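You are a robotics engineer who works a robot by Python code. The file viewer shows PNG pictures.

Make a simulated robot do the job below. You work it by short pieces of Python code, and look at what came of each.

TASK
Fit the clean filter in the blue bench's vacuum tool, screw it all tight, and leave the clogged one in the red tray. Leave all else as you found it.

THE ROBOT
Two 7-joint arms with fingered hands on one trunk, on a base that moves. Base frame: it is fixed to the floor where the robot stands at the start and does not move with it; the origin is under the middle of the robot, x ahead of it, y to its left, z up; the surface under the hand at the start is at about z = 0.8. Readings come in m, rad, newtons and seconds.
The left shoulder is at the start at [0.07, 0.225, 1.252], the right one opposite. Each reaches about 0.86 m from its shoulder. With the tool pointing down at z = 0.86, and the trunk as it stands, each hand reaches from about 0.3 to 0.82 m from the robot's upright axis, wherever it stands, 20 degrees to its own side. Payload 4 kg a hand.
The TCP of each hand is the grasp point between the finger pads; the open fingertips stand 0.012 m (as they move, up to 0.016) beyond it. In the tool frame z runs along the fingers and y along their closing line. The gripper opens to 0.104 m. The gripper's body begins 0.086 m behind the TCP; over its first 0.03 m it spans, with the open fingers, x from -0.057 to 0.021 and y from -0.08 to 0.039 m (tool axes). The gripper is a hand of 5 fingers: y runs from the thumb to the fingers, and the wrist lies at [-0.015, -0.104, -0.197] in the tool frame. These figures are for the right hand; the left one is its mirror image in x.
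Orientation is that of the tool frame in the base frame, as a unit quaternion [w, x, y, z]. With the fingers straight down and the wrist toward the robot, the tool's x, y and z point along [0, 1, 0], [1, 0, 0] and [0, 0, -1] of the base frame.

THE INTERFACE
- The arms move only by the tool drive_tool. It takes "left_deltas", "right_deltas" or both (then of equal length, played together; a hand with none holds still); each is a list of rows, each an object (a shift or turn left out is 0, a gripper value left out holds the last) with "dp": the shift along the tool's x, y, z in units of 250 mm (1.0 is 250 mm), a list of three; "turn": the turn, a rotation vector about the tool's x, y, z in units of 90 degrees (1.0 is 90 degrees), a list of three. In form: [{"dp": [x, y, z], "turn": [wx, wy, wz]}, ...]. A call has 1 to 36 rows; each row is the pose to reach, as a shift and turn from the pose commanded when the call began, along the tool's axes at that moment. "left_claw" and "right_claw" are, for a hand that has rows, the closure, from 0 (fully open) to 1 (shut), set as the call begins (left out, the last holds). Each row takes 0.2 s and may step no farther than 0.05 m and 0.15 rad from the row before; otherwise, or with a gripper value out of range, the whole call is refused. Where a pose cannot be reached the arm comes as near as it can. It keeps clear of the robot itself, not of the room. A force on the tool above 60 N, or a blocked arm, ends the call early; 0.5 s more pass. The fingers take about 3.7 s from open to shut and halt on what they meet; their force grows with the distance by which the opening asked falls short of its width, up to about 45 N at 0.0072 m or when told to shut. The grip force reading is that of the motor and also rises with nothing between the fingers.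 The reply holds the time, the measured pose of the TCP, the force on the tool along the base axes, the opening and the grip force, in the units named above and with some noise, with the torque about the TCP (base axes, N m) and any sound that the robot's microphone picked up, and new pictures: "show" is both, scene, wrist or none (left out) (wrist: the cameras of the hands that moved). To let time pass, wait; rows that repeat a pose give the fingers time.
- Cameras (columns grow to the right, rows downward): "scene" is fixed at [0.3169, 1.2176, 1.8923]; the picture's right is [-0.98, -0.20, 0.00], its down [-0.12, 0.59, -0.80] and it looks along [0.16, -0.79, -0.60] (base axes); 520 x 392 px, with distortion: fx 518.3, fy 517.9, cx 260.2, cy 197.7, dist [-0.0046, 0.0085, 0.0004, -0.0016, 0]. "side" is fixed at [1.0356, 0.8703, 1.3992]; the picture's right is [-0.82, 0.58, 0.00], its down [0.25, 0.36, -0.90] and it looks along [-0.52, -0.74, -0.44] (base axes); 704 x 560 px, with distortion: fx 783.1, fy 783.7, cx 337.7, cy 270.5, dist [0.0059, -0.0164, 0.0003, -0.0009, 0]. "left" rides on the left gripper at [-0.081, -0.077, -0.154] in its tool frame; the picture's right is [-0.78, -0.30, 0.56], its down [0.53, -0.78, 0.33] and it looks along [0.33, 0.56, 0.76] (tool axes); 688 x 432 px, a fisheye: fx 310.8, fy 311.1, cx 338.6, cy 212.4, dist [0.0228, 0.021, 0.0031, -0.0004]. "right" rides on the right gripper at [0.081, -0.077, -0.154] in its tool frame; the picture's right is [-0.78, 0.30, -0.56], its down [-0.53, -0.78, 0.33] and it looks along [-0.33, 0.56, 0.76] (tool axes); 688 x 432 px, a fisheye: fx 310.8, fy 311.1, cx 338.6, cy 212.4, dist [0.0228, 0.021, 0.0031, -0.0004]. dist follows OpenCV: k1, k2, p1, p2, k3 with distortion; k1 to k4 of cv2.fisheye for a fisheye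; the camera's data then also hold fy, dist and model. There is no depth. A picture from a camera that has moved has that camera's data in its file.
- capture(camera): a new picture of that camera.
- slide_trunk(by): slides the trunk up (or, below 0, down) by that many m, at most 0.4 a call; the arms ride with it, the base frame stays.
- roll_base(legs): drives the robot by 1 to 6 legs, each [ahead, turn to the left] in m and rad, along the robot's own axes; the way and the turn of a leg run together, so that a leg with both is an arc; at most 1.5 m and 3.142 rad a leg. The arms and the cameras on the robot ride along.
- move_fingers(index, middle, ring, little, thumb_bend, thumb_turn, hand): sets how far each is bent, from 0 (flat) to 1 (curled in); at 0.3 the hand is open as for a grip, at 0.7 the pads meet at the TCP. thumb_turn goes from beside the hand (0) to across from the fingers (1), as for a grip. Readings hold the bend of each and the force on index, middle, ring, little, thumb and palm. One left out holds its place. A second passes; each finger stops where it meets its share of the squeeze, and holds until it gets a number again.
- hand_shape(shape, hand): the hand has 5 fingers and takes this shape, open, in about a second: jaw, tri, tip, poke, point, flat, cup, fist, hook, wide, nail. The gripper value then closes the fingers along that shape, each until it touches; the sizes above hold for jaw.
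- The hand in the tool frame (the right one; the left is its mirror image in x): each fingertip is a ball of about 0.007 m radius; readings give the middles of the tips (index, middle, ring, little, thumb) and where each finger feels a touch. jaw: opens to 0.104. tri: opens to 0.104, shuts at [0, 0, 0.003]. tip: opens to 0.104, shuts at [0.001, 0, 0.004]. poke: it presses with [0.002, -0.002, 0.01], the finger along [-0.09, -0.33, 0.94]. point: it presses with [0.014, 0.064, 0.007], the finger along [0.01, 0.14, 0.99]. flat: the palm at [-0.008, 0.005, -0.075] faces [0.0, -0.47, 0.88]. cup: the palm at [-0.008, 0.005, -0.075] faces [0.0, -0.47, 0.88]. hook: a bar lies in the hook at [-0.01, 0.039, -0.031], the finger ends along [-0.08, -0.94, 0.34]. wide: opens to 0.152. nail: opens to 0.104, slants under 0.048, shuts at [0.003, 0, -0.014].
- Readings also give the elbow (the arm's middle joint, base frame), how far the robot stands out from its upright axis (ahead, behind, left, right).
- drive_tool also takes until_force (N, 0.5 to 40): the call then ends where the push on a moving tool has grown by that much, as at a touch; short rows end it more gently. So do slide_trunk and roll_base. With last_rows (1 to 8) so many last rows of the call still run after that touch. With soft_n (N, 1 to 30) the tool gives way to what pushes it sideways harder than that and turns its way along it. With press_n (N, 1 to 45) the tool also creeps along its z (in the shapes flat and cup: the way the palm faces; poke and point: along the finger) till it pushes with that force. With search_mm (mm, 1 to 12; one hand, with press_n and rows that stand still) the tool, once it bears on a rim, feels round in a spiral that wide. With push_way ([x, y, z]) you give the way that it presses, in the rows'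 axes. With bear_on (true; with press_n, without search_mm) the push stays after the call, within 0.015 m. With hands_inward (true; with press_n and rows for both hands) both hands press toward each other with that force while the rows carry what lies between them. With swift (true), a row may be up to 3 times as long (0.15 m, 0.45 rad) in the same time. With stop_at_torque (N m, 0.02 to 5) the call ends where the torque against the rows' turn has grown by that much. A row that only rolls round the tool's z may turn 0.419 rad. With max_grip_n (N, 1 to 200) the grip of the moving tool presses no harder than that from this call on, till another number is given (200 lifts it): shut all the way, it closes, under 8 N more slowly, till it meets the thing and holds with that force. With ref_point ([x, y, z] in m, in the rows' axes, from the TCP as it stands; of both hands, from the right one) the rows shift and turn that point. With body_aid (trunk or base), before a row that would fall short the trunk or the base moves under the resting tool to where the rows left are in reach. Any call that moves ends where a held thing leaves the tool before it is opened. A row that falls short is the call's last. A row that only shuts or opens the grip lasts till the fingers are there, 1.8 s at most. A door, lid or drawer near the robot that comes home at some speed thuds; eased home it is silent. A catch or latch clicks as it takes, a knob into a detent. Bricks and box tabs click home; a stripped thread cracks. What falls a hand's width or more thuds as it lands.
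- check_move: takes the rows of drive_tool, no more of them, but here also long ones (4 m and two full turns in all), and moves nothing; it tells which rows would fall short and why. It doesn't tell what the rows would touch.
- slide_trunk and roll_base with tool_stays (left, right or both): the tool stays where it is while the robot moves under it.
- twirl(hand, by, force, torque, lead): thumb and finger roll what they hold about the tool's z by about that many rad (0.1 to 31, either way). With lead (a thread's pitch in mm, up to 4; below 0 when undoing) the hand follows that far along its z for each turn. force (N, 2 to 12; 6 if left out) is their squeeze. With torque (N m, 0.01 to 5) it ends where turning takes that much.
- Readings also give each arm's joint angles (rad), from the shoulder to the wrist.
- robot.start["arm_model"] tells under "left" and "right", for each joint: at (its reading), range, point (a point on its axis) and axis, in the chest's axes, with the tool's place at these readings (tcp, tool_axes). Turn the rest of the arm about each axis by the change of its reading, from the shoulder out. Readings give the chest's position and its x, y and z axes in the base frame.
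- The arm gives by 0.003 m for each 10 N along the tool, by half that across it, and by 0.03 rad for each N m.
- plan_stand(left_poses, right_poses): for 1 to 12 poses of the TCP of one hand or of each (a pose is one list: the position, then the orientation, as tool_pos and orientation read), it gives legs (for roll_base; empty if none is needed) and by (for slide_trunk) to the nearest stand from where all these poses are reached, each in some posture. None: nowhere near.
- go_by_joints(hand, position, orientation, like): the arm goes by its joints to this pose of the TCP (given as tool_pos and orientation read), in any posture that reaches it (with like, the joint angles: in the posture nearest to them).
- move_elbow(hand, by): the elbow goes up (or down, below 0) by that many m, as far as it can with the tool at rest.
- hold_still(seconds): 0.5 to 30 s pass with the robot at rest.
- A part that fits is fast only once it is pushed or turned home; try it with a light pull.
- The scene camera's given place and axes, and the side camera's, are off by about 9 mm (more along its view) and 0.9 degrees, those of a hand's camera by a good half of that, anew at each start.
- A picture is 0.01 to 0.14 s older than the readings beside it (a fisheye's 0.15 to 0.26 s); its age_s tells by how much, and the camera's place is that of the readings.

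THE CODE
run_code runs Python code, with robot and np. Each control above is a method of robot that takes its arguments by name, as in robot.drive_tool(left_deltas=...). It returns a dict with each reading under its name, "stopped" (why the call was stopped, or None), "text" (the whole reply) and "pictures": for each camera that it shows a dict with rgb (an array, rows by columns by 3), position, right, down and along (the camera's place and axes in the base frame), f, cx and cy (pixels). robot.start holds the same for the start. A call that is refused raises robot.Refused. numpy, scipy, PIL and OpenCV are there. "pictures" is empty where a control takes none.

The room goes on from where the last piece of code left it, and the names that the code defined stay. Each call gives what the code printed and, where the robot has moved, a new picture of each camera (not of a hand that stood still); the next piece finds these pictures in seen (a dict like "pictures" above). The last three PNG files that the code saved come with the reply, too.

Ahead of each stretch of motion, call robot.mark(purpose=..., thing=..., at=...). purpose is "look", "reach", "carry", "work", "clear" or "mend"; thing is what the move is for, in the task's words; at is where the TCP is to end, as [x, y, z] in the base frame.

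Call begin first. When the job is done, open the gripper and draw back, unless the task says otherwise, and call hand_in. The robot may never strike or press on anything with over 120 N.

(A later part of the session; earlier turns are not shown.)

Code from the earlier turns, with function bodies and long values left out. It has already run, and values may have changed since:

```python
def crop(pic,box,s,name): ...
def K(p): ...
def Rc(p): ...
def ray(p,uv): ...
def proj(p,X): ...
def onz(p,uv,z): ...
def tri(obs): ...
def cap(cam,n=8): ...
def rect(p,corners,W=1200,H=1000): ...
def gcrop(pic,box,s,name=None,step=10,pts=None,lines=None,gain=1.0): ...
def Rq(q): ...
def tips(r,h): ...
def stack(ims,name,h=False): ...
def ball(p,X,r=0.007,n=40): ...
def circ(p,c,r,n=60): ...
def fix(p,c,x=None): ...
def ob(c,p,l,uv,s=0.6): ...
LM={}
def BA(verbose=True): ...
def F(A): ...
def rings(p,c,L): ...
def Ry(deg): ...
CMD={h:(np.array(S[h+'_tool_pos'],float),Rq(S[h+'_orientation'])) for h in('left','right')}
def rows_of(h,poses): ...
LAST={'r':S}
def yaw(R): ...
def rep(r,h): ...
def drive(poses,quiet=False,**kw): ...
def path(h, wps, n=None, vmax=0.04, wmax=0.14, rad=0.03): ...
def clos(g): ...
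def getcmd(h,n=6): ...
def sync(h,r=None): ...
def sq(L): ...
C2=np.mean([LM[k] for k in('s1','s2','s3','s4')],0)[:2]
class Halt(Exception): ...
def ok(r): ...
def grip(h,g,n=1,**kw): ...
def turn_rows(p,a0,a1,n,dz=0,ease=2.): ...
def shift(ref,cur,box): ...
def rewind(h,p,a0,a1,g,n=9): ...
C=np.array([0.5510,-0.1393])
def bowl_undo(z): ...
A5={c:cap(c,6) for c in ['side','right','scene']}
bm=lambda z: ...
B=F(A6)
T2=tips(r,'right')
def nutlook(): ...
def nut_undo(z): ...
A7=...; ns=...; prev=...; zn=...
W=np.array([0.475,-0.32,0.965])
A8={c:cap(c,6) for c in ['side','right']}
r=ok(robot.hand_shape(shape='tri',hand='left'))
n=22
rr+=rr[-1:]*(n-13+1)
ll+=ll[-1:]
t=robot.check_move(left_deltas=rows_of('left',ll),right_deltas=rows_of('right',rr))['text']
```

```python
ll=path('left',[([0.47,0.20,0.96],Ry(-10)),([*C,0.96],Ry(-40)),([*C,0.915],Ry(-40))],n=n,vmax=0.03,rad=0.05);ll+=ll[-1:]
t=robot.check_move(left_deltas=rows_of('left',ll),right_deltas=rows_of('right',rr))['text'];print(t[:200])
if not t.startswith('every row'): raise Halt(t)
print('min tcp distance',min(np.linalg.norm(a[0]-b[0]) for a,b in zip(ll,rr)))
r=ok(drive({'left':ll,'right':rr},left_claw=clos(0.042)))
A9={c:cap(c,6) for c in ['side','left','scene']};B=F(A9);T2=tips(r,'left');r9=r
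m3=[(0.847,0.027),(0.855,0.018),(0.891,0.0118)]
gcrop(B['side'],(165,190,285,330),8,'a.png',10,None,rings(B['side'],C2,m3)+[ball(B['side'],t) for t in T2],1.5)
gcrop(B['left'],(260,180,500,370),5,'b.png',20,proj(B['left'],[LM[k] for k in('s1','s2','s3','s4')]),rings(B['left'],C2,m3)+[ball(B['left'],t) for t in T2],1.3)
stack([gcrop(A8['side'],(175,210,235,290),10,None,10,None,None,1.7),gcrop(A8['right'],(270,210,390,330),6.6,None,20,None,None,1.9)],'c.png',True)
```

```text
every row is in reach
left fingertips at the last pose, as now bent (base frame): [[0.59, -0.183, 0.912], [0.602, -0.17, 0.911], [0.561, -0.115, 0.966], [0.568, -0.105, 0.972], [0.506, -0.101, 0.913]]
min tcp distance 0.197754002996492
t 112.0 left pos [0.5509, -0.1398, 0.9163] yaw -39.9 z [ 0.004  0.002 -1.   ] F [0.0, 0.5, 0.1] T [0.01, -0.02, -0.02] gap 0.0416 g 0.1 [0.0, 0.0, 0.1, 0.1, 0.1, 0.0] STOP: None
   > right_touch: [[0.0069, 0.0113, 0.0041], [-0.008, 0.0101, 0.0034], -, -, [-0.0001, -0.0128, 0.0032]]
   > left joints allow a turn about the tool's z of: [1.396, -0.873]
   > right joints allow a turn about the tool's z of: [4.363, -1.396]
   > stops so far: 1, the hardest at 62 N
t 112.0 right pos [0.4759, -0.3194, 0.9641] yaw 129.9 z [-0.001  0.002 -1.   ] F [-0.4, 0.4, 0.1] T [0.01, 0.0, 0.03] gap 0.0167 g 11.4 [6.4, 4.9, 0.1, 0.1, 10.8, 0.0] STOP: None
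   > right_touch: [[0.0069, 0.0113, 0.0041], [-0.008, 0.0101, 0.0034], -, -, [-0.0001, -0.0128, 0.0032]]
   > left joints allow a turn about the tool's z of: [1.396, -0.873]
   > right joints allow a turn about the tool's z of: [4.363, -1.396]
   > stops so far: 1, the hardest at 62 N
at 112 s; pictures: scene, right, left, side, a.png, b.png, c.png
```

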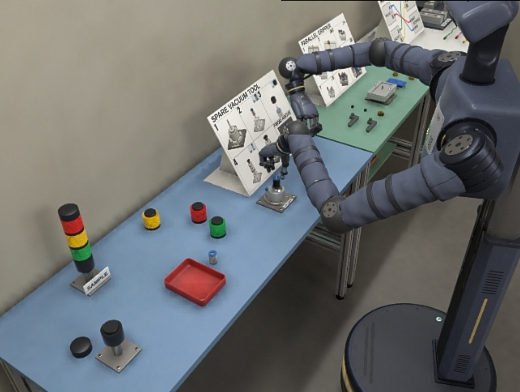

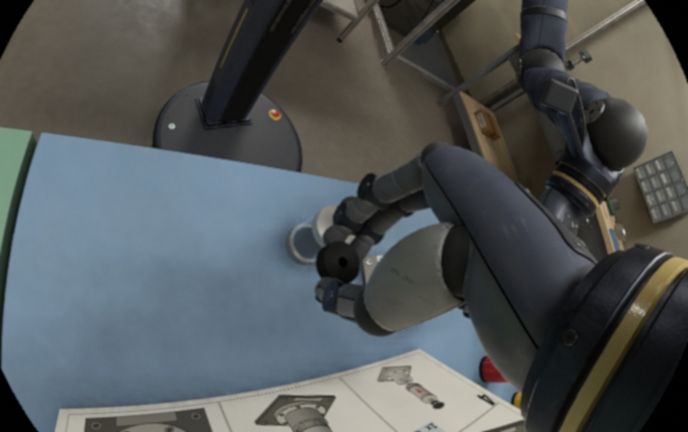

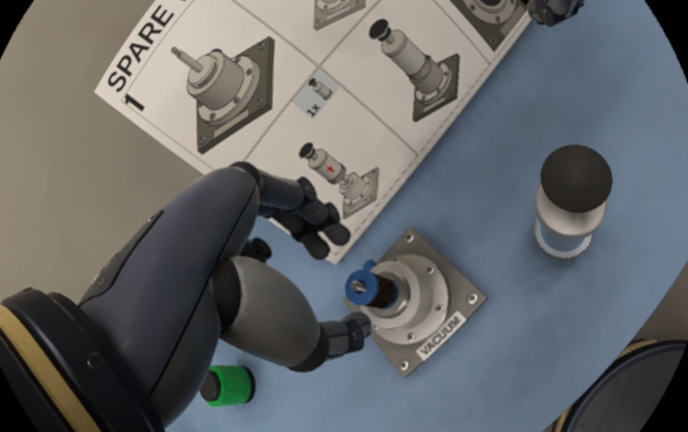

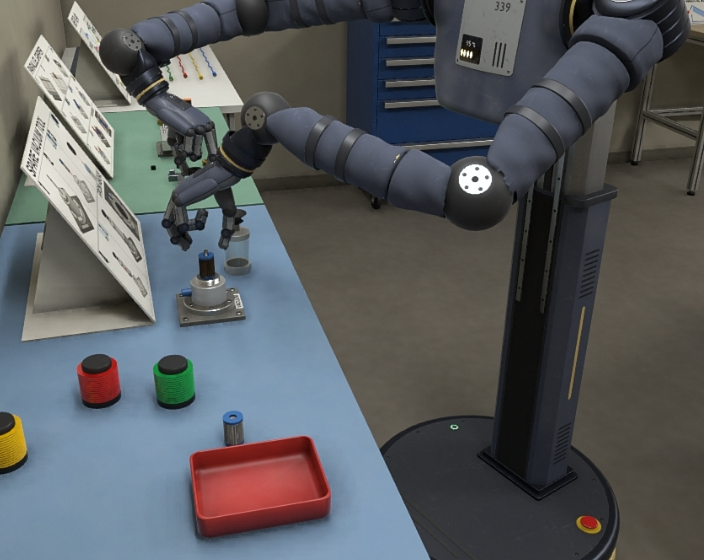

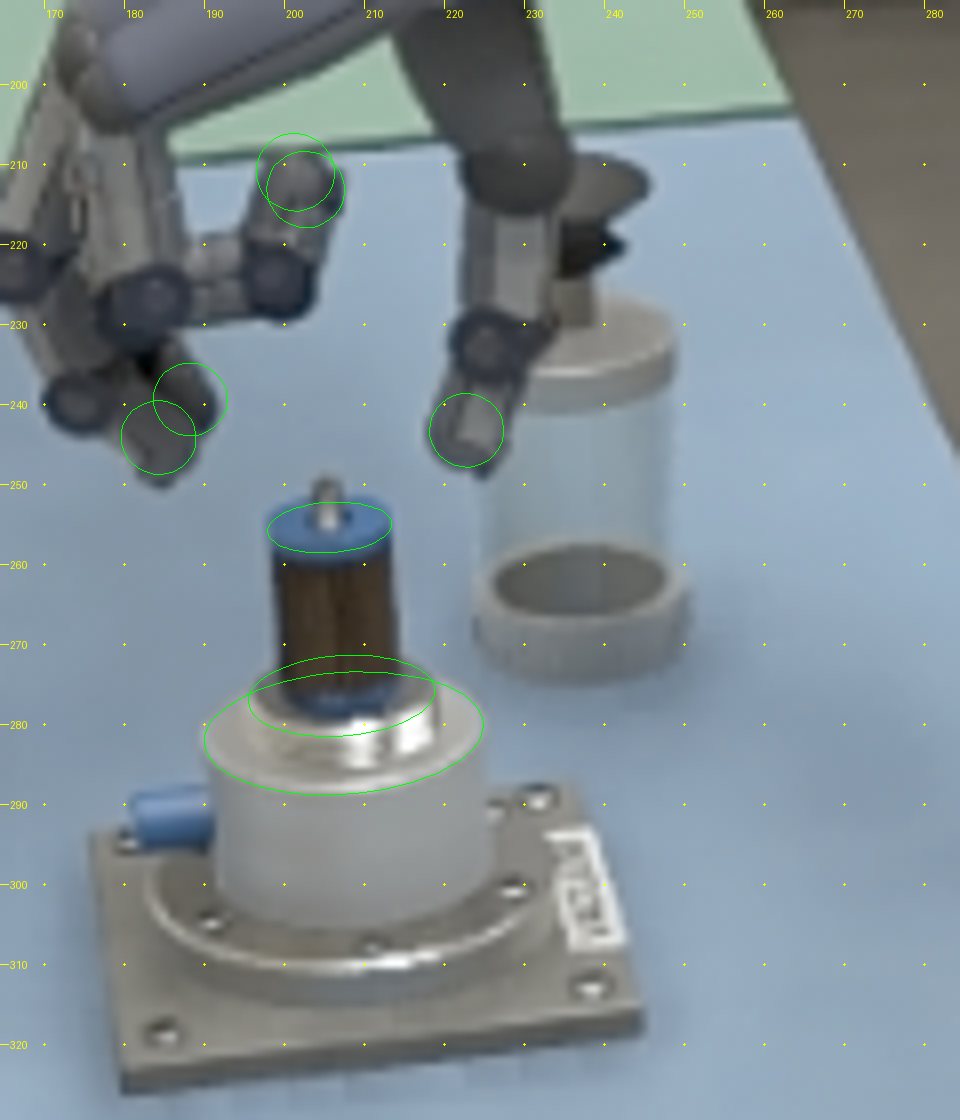

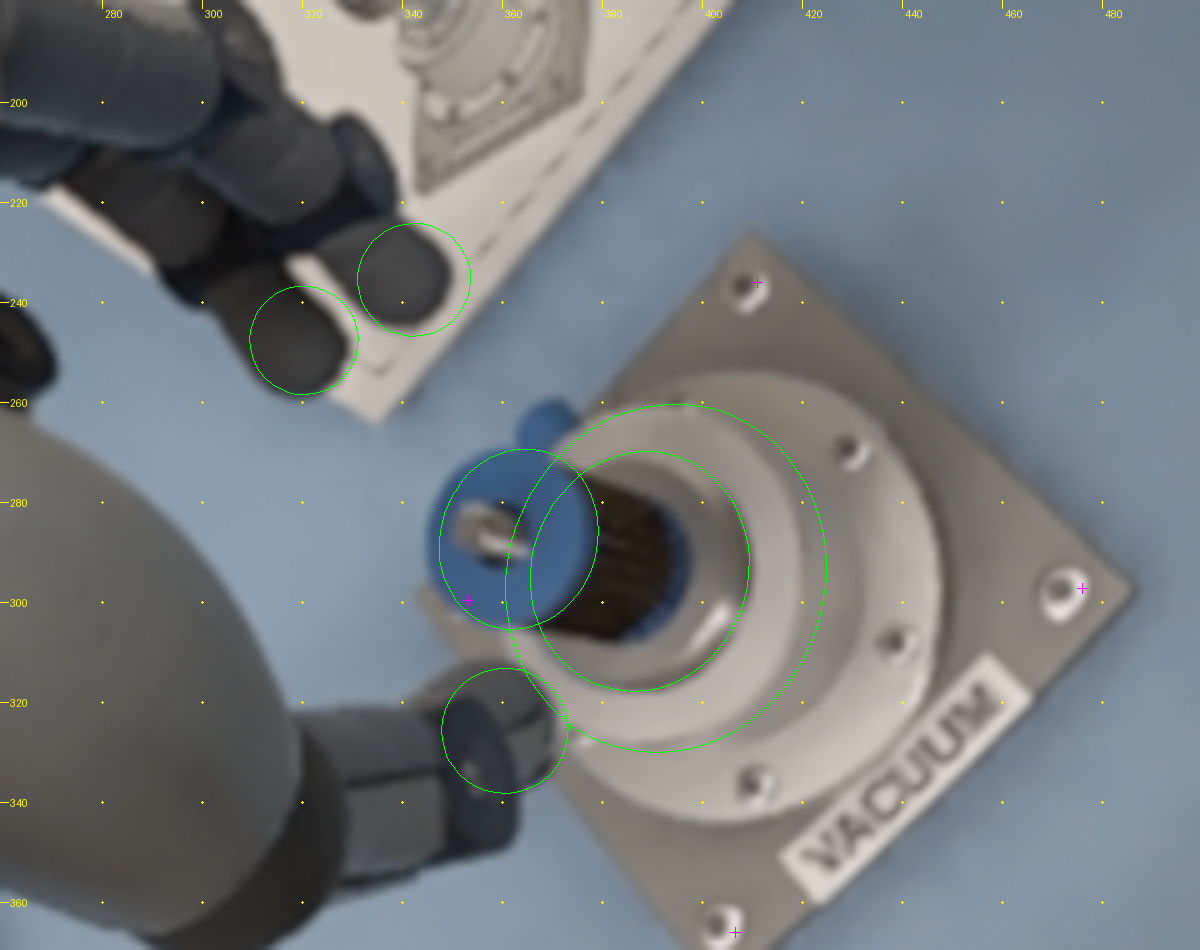

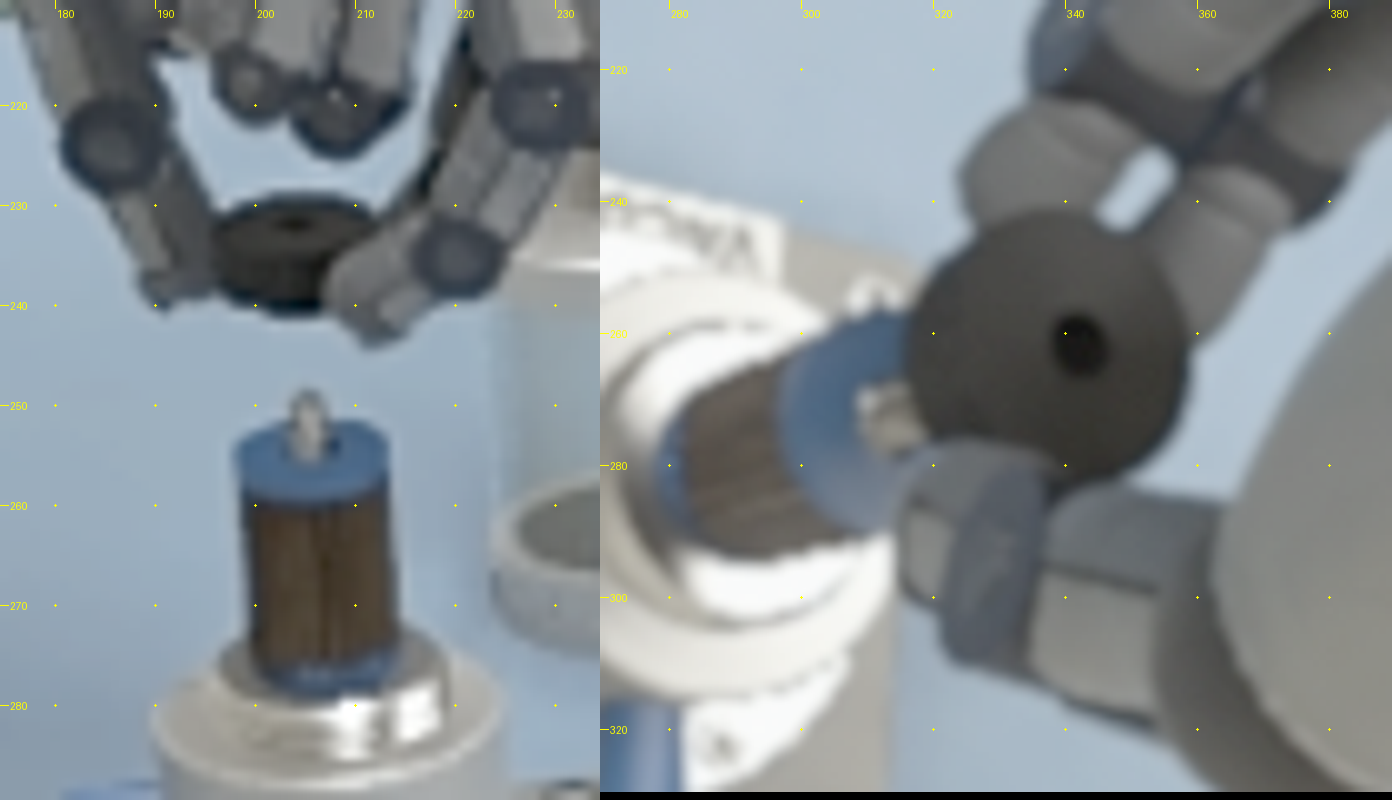

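```python
c='left';p=A9[c]
for l,uv,s in [(T2[0],(340.0,234.8),.8),(T2[1],(319,248.2),.8),(T2[4],(358.5,324),1.5),('s4',(409,237.3),.5),('s3',(472,298),.5),('s2',(403.5,365),.7),('bBL',(335,263.5),1.5)]: ob(c,p,l,uv,s)
c='side';p=A9[c]
for l,uv,s in [(T2[0],(187,239.7),.7),(T2[1],(184.3,245),.7),(T2[4],(222.7,243.6),.6)]: ob(c,p,l,uv,s)
BA();C2=np.mean([LM[k] for k in('s1','s2','s3','s4')],0)[:2];print(C2)
def rep(r,h):
    R=Rq(r[h+'_orientation'])
    print('t',r['time'],h,'pos',r[h+'_tool_pos'],'yaw %.1f'%yaw(R),'z',R[:,2].round(3),'F',r[h+'_force'],'T',r[h+'_torque'],'gap',r[h+'_finger_gap'],'g',r[h+'_grasp_force'],r[h+'_finger forces'])
    known=('time','left_','right_','trunk','robot x','stands out','chest','left joints','right joints','stops so far: 1,')
    for l in r['text'].split('\n'):
        if not l.startswith(known) or l.startswith(h+'_touch'): print('   >',l)
CL=np.array([0.5508,-0.1390])
rows=path('left',[([*CL,0.885],Ry(-40))],n=4)
r=ok(drive({'left':rows},left_claw=clos(0.036)))
r=ok(grip('left',0,2,max_grip_n=9));ff=r['left_finger forces']
A10={c:cap(c,6) for c in ['side','left']};r10=r
if min(ff[0],ff[1],ff[4])<1: raise Halt('uneven')
TR=np.array([0.705,0.276])
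robot.mark(purpose='carry',thing='clogged filter',at=[*TR,0.832])
r=ok(drive({'left':[([*CL,z],Ry(-40)) for z in np.linspace(0.89,0.942,11)]},until_force=6))
A11={c:cap(c,6) for c in ['side','left']};r11=r
for A,nm in((A10,'a.png'),(A11,'b.png')):
    stack([gcrop(A['side'],(175,210,235,290),10,None,10,None,None,1.7),gcrop(A['left'],(300,230,420,350),6.6,None,20,None,None,1.7)],nm,True)
```

```text
bBL [ 0.6421 -0.1395  0.8053] [1.1 1.2 1.5]
bTL [ 0.785  -0.1901  1.064 ] [1.4 1.8 1.3]
bTR [ 0.6431 -0.5774  1.0659] [2.3 8.2 2.8]
filt [0.6816 0.1776 0.8347] [0.9 0.9 0.8]
green [0.6997 0.0546 0.853 ] [0.8 0.9 0.8]
red [ 0.7783 -0.0029  0.853 ] [0.8 1.  0.8]
s1 [ 0.6032 -0.1158  0.8085] [0.4 0.4 0.6]
s2 [ 0.5274 -0.0859  0.8085] [0.4 0.4 0.6]
s3 [ 0.4975 -0.1617  0.8085] [0.4 0.4 0.6]
s4 [ 0.5732 -0.1916  0.8085] [0.4 0.5 0.6]
{'scene': array([-0.0218, -0.0091,  0.0088, -0.0008,  0.0051,  0.0216]), 'side': array([ 0.0042,  0.0135, -0.0019,  0.0022,  0.0022,  0.0057]), 'right': array([-0.0027, -0.004 , -0.0027, -0.0002,  0.0056,  0.0037]), 'left': array([-0.0011,  0.0043, -0.0005, -0.0001, -0.0046,  0.0055])}
cost 29.724711587287462 n 66
43 left [0.2911002  0.31528466 0.9307    ] [-4.4 -1.2]
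[ 0.5503298  -0.13875343]
t 113.1 left pos [0.55, -0.1403, 0.8842] yaw -39.9 z [ 0.004  0.002 -1.   ] F [-0.3, 0.4, -0.6] T [0.02, 0.02, -0.01] gap 0.0376 g 0.0 [0.0, 0.0, 0.0, 0.1, 0.0, 0.1]
t 115.0 left pos [0.5503, -0.1402, 0.8845] yaw -39.9 z [ 0.004  0.002 -1.   ] F [0.6, -0.4, -0.2] T [0.03, 0.01, 0.02] gap 0.0178 g 6.2 [2.7, 3.6, 0.1, 0.0, 5.2, 0.0]
   > left_touch: [[-0.0056, 0.0087, 0.0034], [0.0055, 0.0101, 0.0045], -, -, [-0.0004, -0.0123, 0.0041]]
t 117.7 left pos [0.5511, -0.1377, 0.9425] yaw -39.9 z [ 0.003 -0.001 -1.   ] F [-0.8, -0.5, -1.4] T [0.0, -0.01, 0.02] gap 0.0176 g 6.2 [2.8, 3.3, 0.1, 0.1, 5.5, 0.0]
   > left_touch: [[-0.0056, 0.0089, 0.0038], [0.0059, 0.0096, 0.0043], -, -, [0.0001, -0.012, 0.003]]
at 118 s; pictures: scene, left, side, a.png, b.png
```

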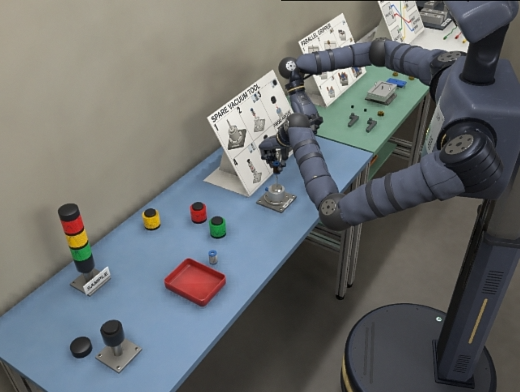

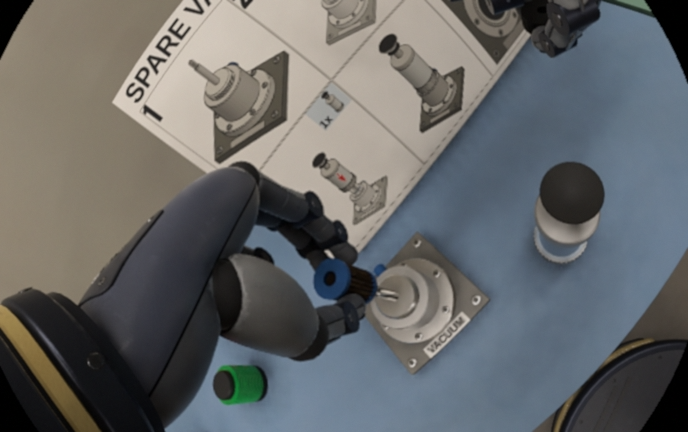

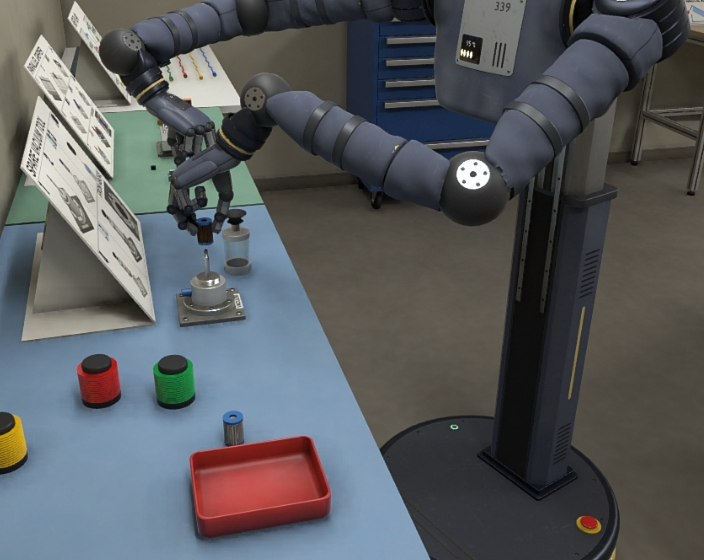

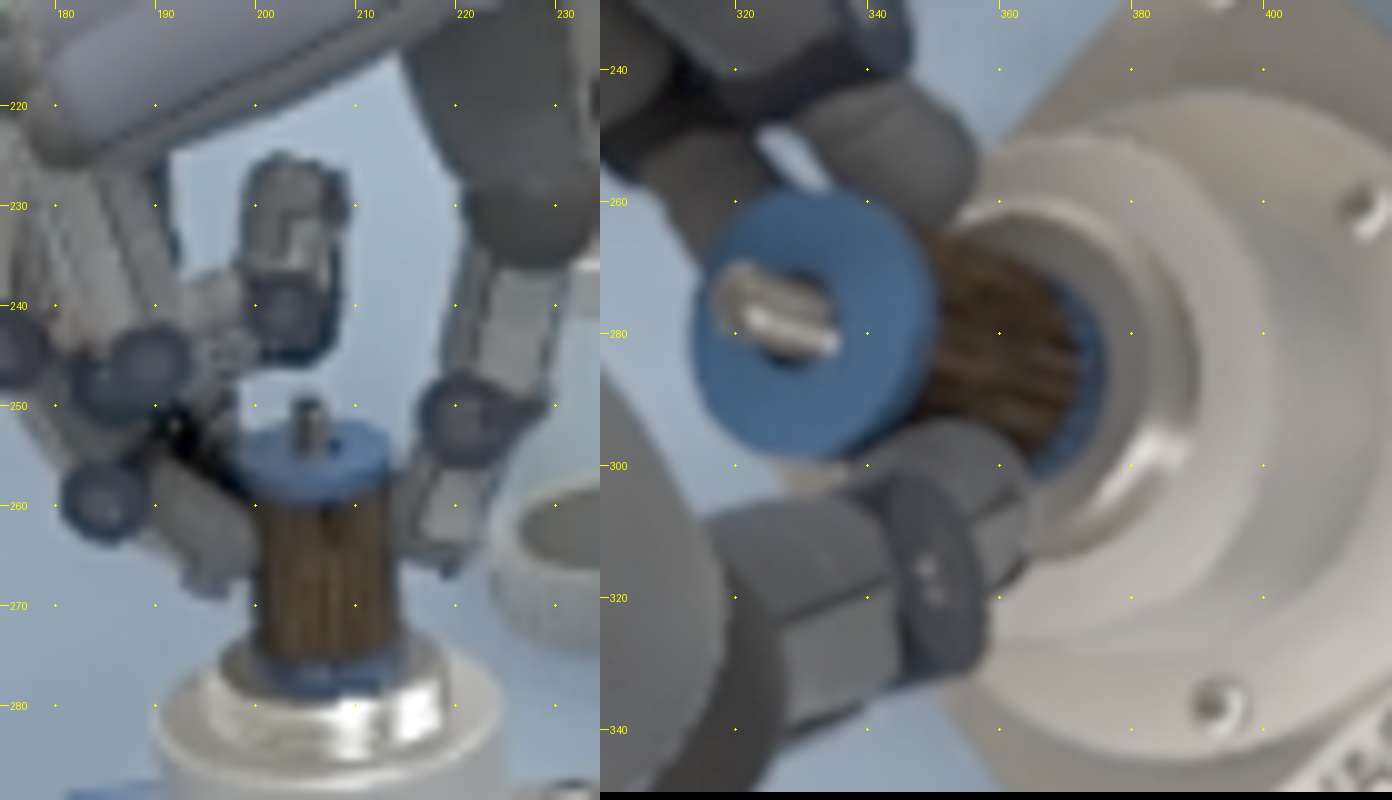

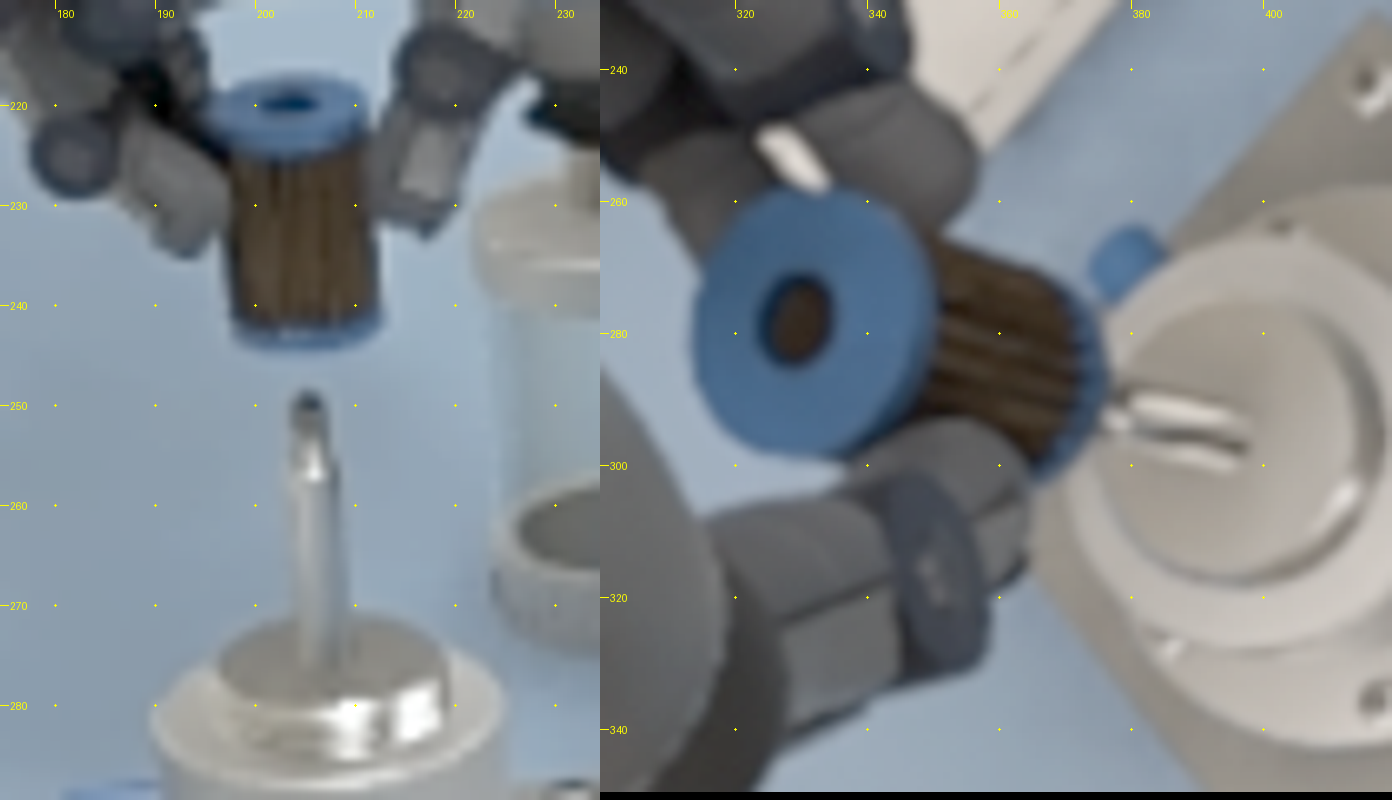

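```python
rows=path('left',[([0.57,-0.09,0.955],Ry(-39)),([*TR,0.915],Ry(-28)),([*TR,0.842],Ry(-28))],vmax=0.033,rad=0.05)
t=robot.check_move(left_deltas=rows_of('left',rows))['text'];print(len(rows),t[:60])
if not t.startswith('every row'): raise Halt(t)
r=ok(drive({'left':rows}))
r=drive({'left':[([*TR,z],Ry(-28)) for z in np.arange(0.840,0.8255,-0.002)]},until_force=2.5)
print(CMD['left'][0])
A12={c:cap(c,6) for c in ['side','left']};B=F(A12);f=LM['filt']
gcrop(B['side'],(170,380,350,550),6,'a.png',20,None,rings(B['side'],f,[(f[2],0.0118)]),1.2)
u=proj(B['left'],f)[0];print(u)
gcrop(B['left'],(280,130,560,370),4.5,'b.png',20,[u],rings(B['left'],f,[(f[2],0.0118),(0.799,0.0118)]),1.4)
```

```text
18 every row is in reach
left fingertips at the last pose, as n
t 121.7 left pos [0.7052, 0.277, 0.8413] yaw -28.0 z [ 0.001 -0.002 -1.   ] F [-0.1, -0.5, 0.8] T [0.03, 0.01, -0.01] gap 0.016 g 6.3 [2.5, 2.8, 0.1, 0.1, 5.4, 0.1]
   > left_touch: [[-0.0062, 0.0092, 0.0038], [0.0056, 0.0099, 0.0039], -, -, [0.0003, -0.012, 0.0028]]
t 124.0 left pos [0.7053, 0.2766, 0.8303] yaw -28.0 z [ 0.002  0.001 -1.   ] F [0.7, -0.4, 2.1] T [-0.03, -0.02, 0.02] gap 0.0156 g 7.1 [3.2, 4.0, 0.0, 0.0, 6.2, 0.0]
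   > left_touch: [[-0.0063, 0.0088, 0.0038], [0.0054, 0.0099, 0.0039], -, -, [-0.0011, -0.012, 0.0027]]
   > stopped in row 8 (left hand): the force on the tool changed by as much as was asked; the commanded pose now lies on the row's line, as far along as the tool got
[0.70507216 0.27589501 0.83010139]
[460.56172512 150.33195931]
at 124 s; pictures: scene, left, side, a.png, b.png
```

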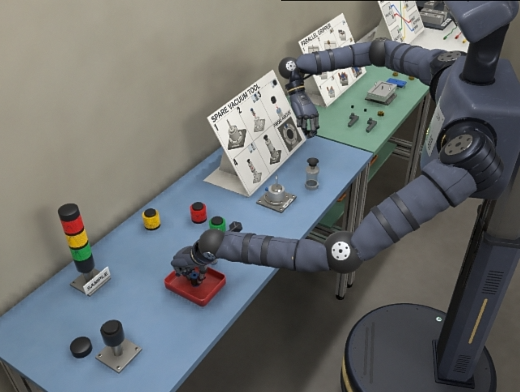

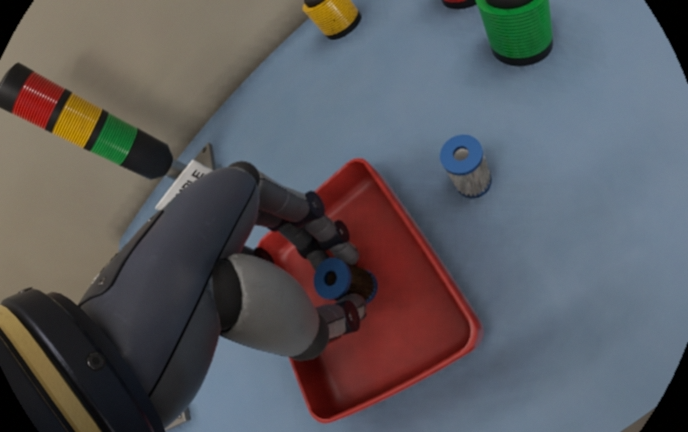

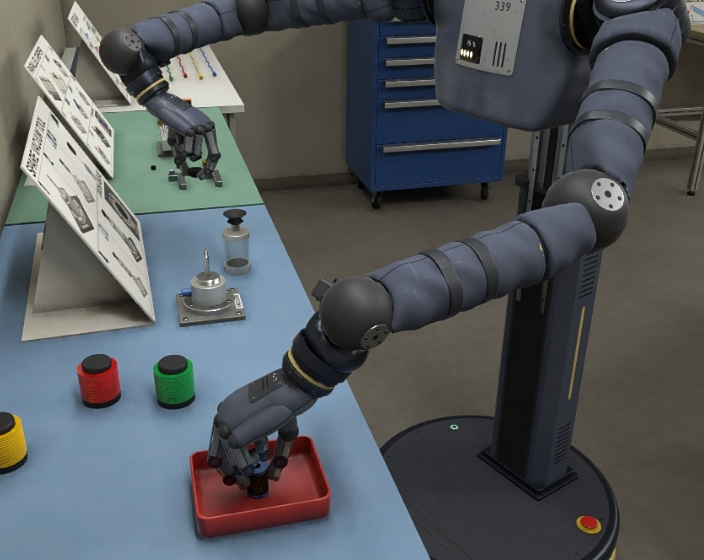

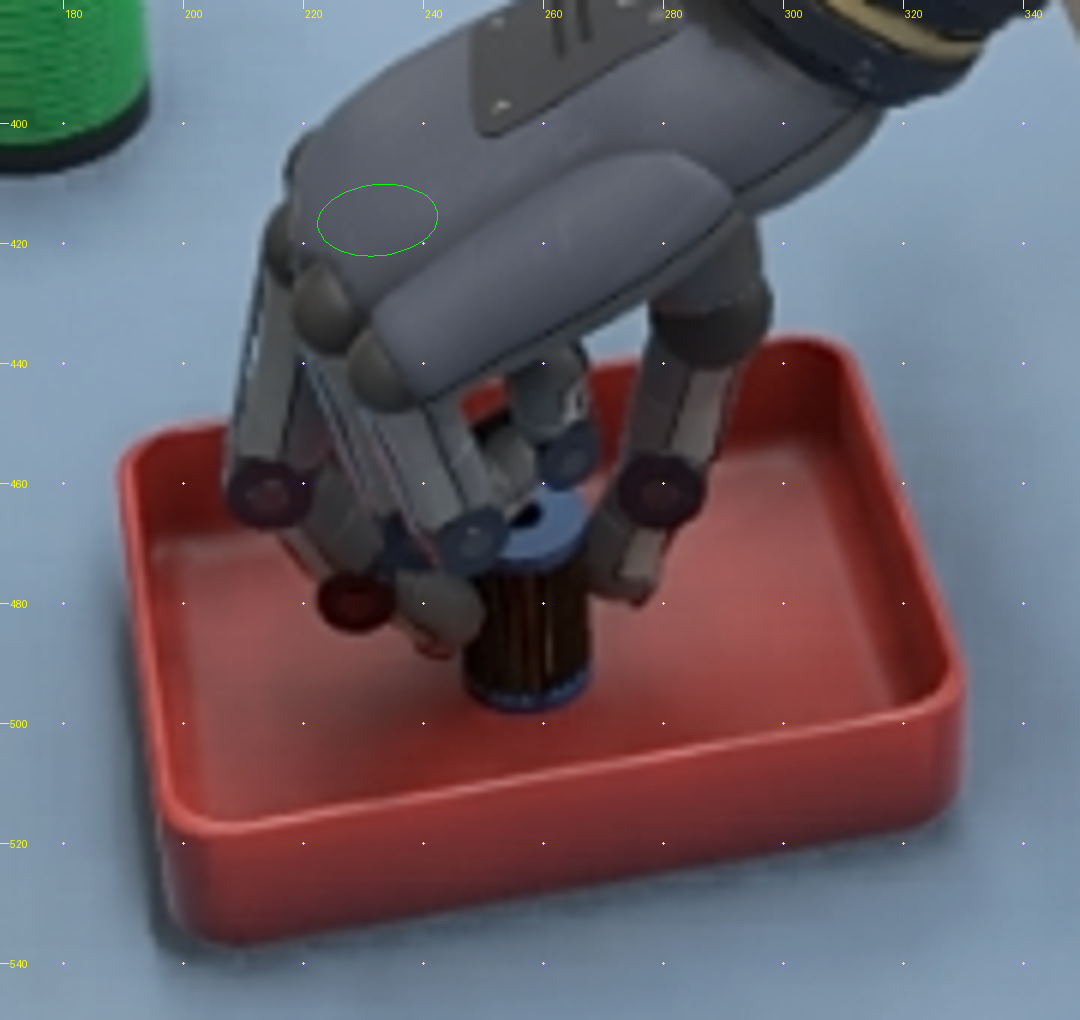

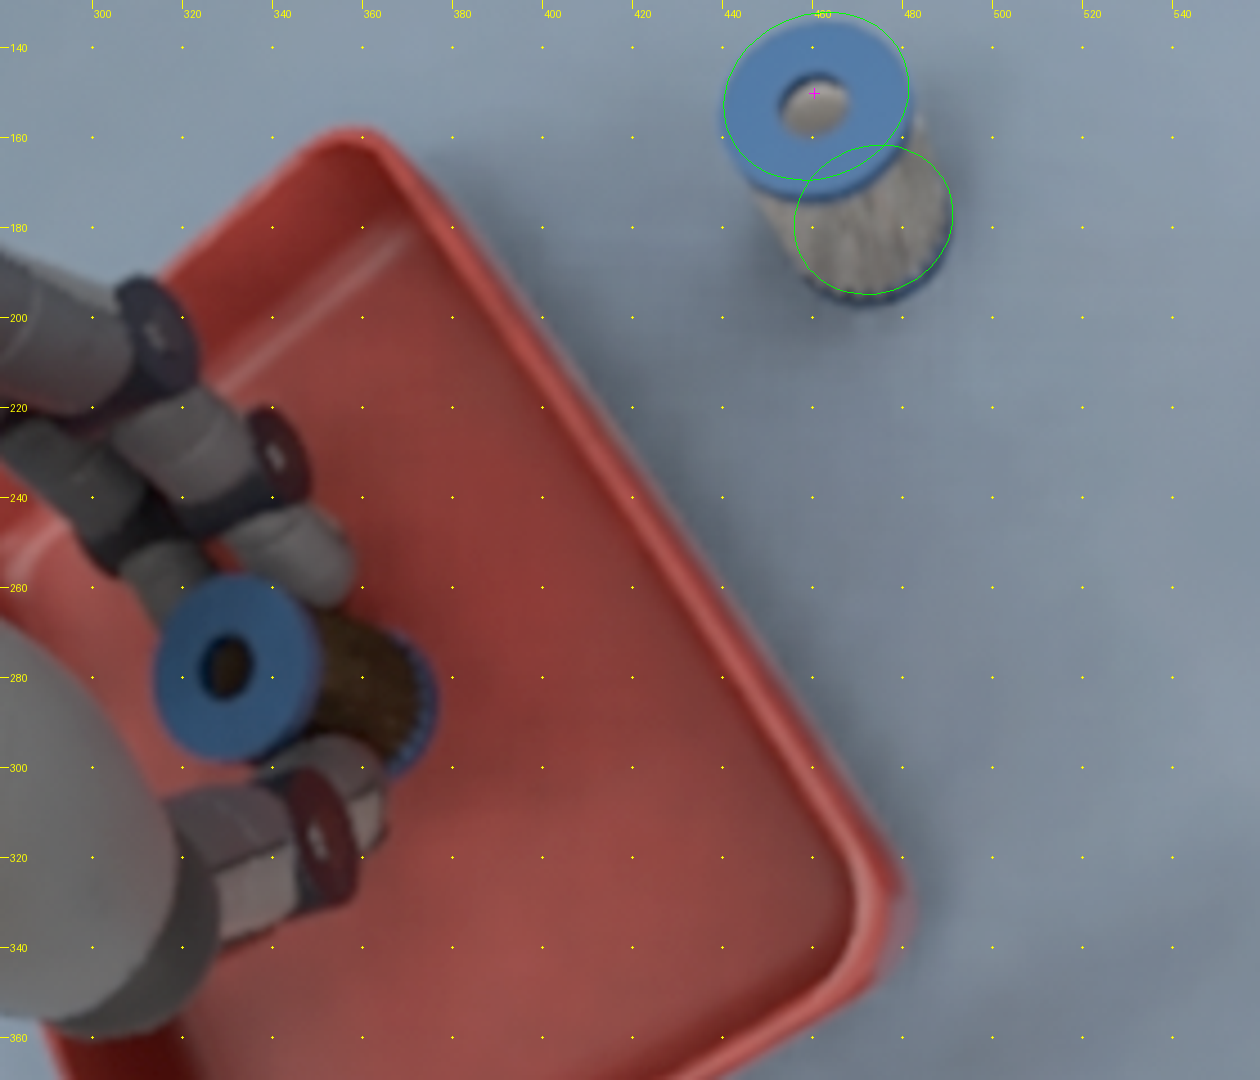

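```python
ob('left',A12['left'],'filt',(460.6,152.9),.5);BA(False);f=LM['filt'];print(f,onz(fix(A12['left'],'left'),(460.6,152.9),0.835))
FC=(f[:2]+onz(fix(A12['left'],'left'),(460.6,152.9),0.835)[:2])/2
robot.mark(purpose='clear',thing='clogged filter',at=[*TR,0.87])
r=ok(grip('left',0.042))
robot.mark(purpose='reach',thing='clean filter',at=[*FC,0.8285])
rows=path('left',[([*TR,0.88],Ry(-30)),([*FC,0.88],Ry(-40)),([*FC,0.8285],Ry(-40))],vmax=0.018,rad=0.025)
r=ok(drive({'left':rows+rows[-1:]}))
A13={c:cap(c,6) for c in ['side','left']};B=F(A13);T2=tips(r,'left')
gcrop(B['side'],(170,370,350,550),6,'a.png',20,None,rings(B['side'],f,[(f[2],0.0118)])+[ball(B['side'],t) for t in T2],1.2)
gcrop(B['left'],(280,210,420,350),7,'b.png',20,[(329.3,278)],rings(B['left'],f,[(f[2],0.0118),(0.799,0.0118)]),1.4)
```

```text
[0.68126601 0.17852436 0.83449488] [0.68094955 0.17881939 0.835     ]
t 125.7 left pos [0.7041, 0.2746, 0.8305] yaw -28.0 z [ 0.001  0.003 -1.   ] F [0.8, -0.5, 0.2] T [0.0, -0.01, 0.06] gap 0.0411 g 0.0 [0.0, 0.0, 0.0, 0.1, 0.0, 0.0]
t 129.0 left pos [0.6813, 0.1781, 0.8276] yaw -39.7 z [-0.002 -0.001 -1.   ] F [0.4, 0.9, 0.2] T [0.03, -0.01, 0.01] gap 0.0415 g 0.0 [0.1, 0.1, 0.0, 0.0, 0.1, 0.1]
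at 129 s; pictures: scene, left, side, a.png, b.png
```

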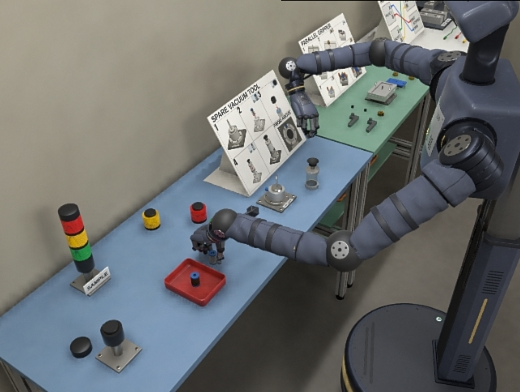

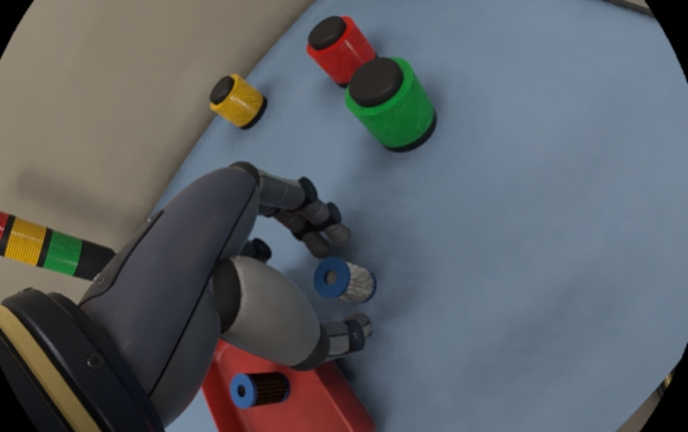

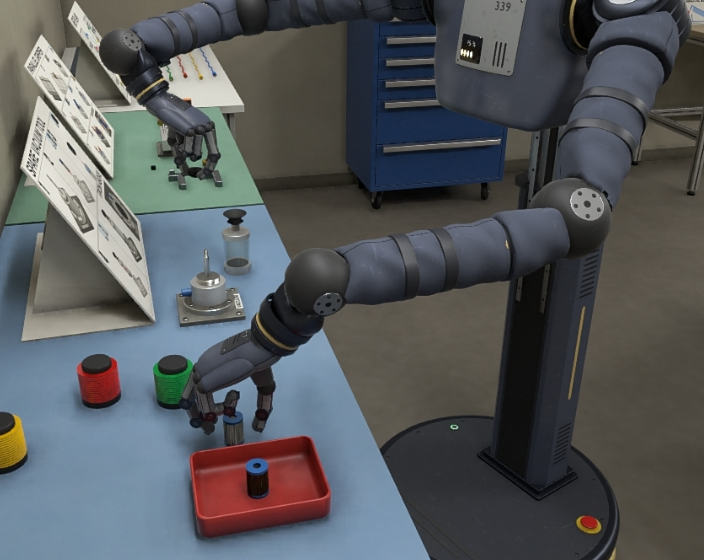

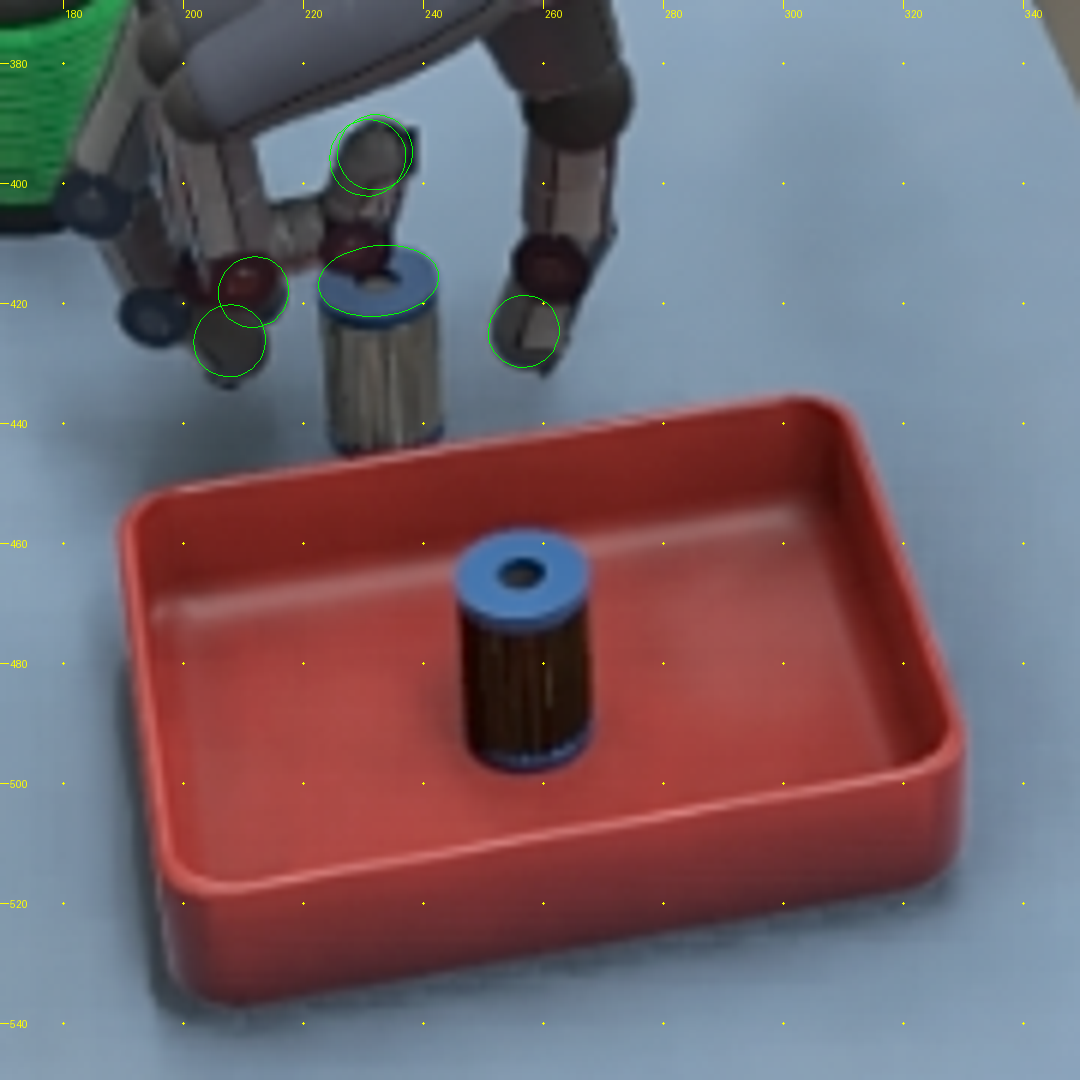

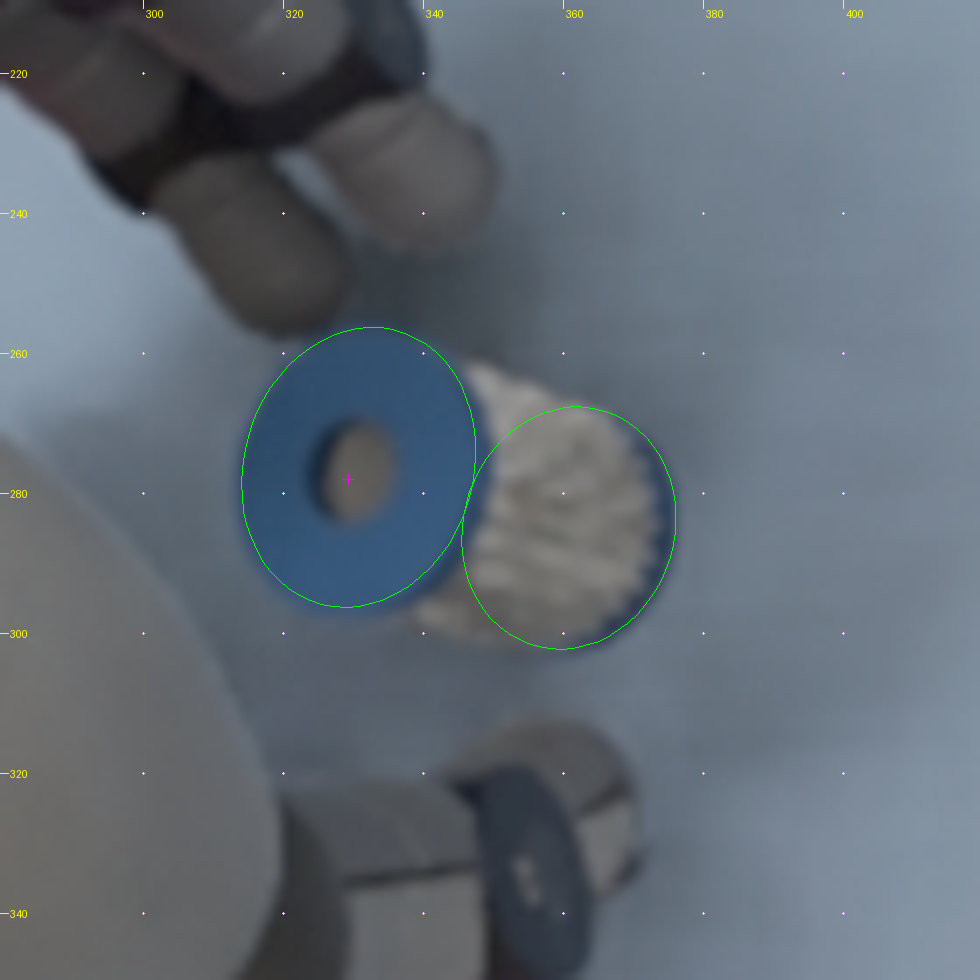

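```python
r=ok(grip('left',0,2,max_grip_n=9));ff=r['left_finger forces']
if min(ff[0],ff[1],ff[4])<1: raise Halt('uneven')
robot.mark(purpose='carry',thing='clean filter',at=[*CL,0.884])
rows=path('left',[([*FC,0.92],Ry(-40)),([*CL,0.965],Ry(-40)),([*CL,0.937],Ry(-40))],vmax=0.028,rad=0.045)
rows=rows[:-1]+[([*CL,0.940],Ry(-40)),([*CL,0.936],Ry(-40)),([*CL,0.936],Ry(-40))]
t=robot.check_move(left_deltas=rows_of('left',rows))['text'];print(len(rows),t[:60])
if not t.startswith('every row'): raise Halt(t)
r=ok(drive({'left':rows}))
A14={c:cap(c,8) for c in ['side','left','scene']};B=F(A14)
ax=lambda p,c=None:proj(p,[[*(C2 if c is None else c),z] for z in np.linspace(0.855,0.945,10)])
zt=r['left_tool_pos'][2]
fm=[(zt+0.007,0.012),(zt-0.029,0.012),(0.855,0.018)]
stack([gcrop(B['side'],(180,210,230,290),12,None,10,None,[ax(B['side'])]+rings(B['side'],C2,fm),1.5),gcrop(B['left'],(300,230,430,350),8,None,20,None,[ax(B['left'])]+rings(B['left'],C2,fm),1.5)],'a.png',True)
gcrop(B['scene'],(255,150,300,200),16,'b.png',10,None,[ax(B['scene'])]+rings(B['scene'],C2,fm),1.5)
```

```text
t 130.9 left pos [0.6815, 0.178, 0.8281] yaw -39.7 z [-0.001 -0.003 -1.   ] F [0.7, -0.8, 0.0] T [-0.02, -0.01, 0.01] gap 0.0148 g 6.4 [3.2, 4.2, 0.0, 0.1, 7.0, 0.0]
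   > left_touch: [[-0.0058, 0.0093, 0.0038], [0.0064, 0.0101, 0.0033], -, -, [0.0006, -0.0118, 0.0028]]
21 every row is in reach
left fingertips at the last pose, as n
t 135.3 left pos [0.5508, -0.1387, 0.9363] yaw -40.0 z [-0.001  0.002 -1.   ] F [0.5, 0.4, -1.2] T [-0.02, 0.0, 0.01] gap 0.0152 g 6.2 [3.5, 4.1, 0.0, 0.0, 7.0, 0.0]
   > left_touch: [[-0.0064, 0.0087, 0.0042], [0.0053, 0.0097, 0.0036], -, -, [0.0001, -0.0112, 0.0033]]
at 135 s; pictures: scene, left, side, a.png, b.png
```

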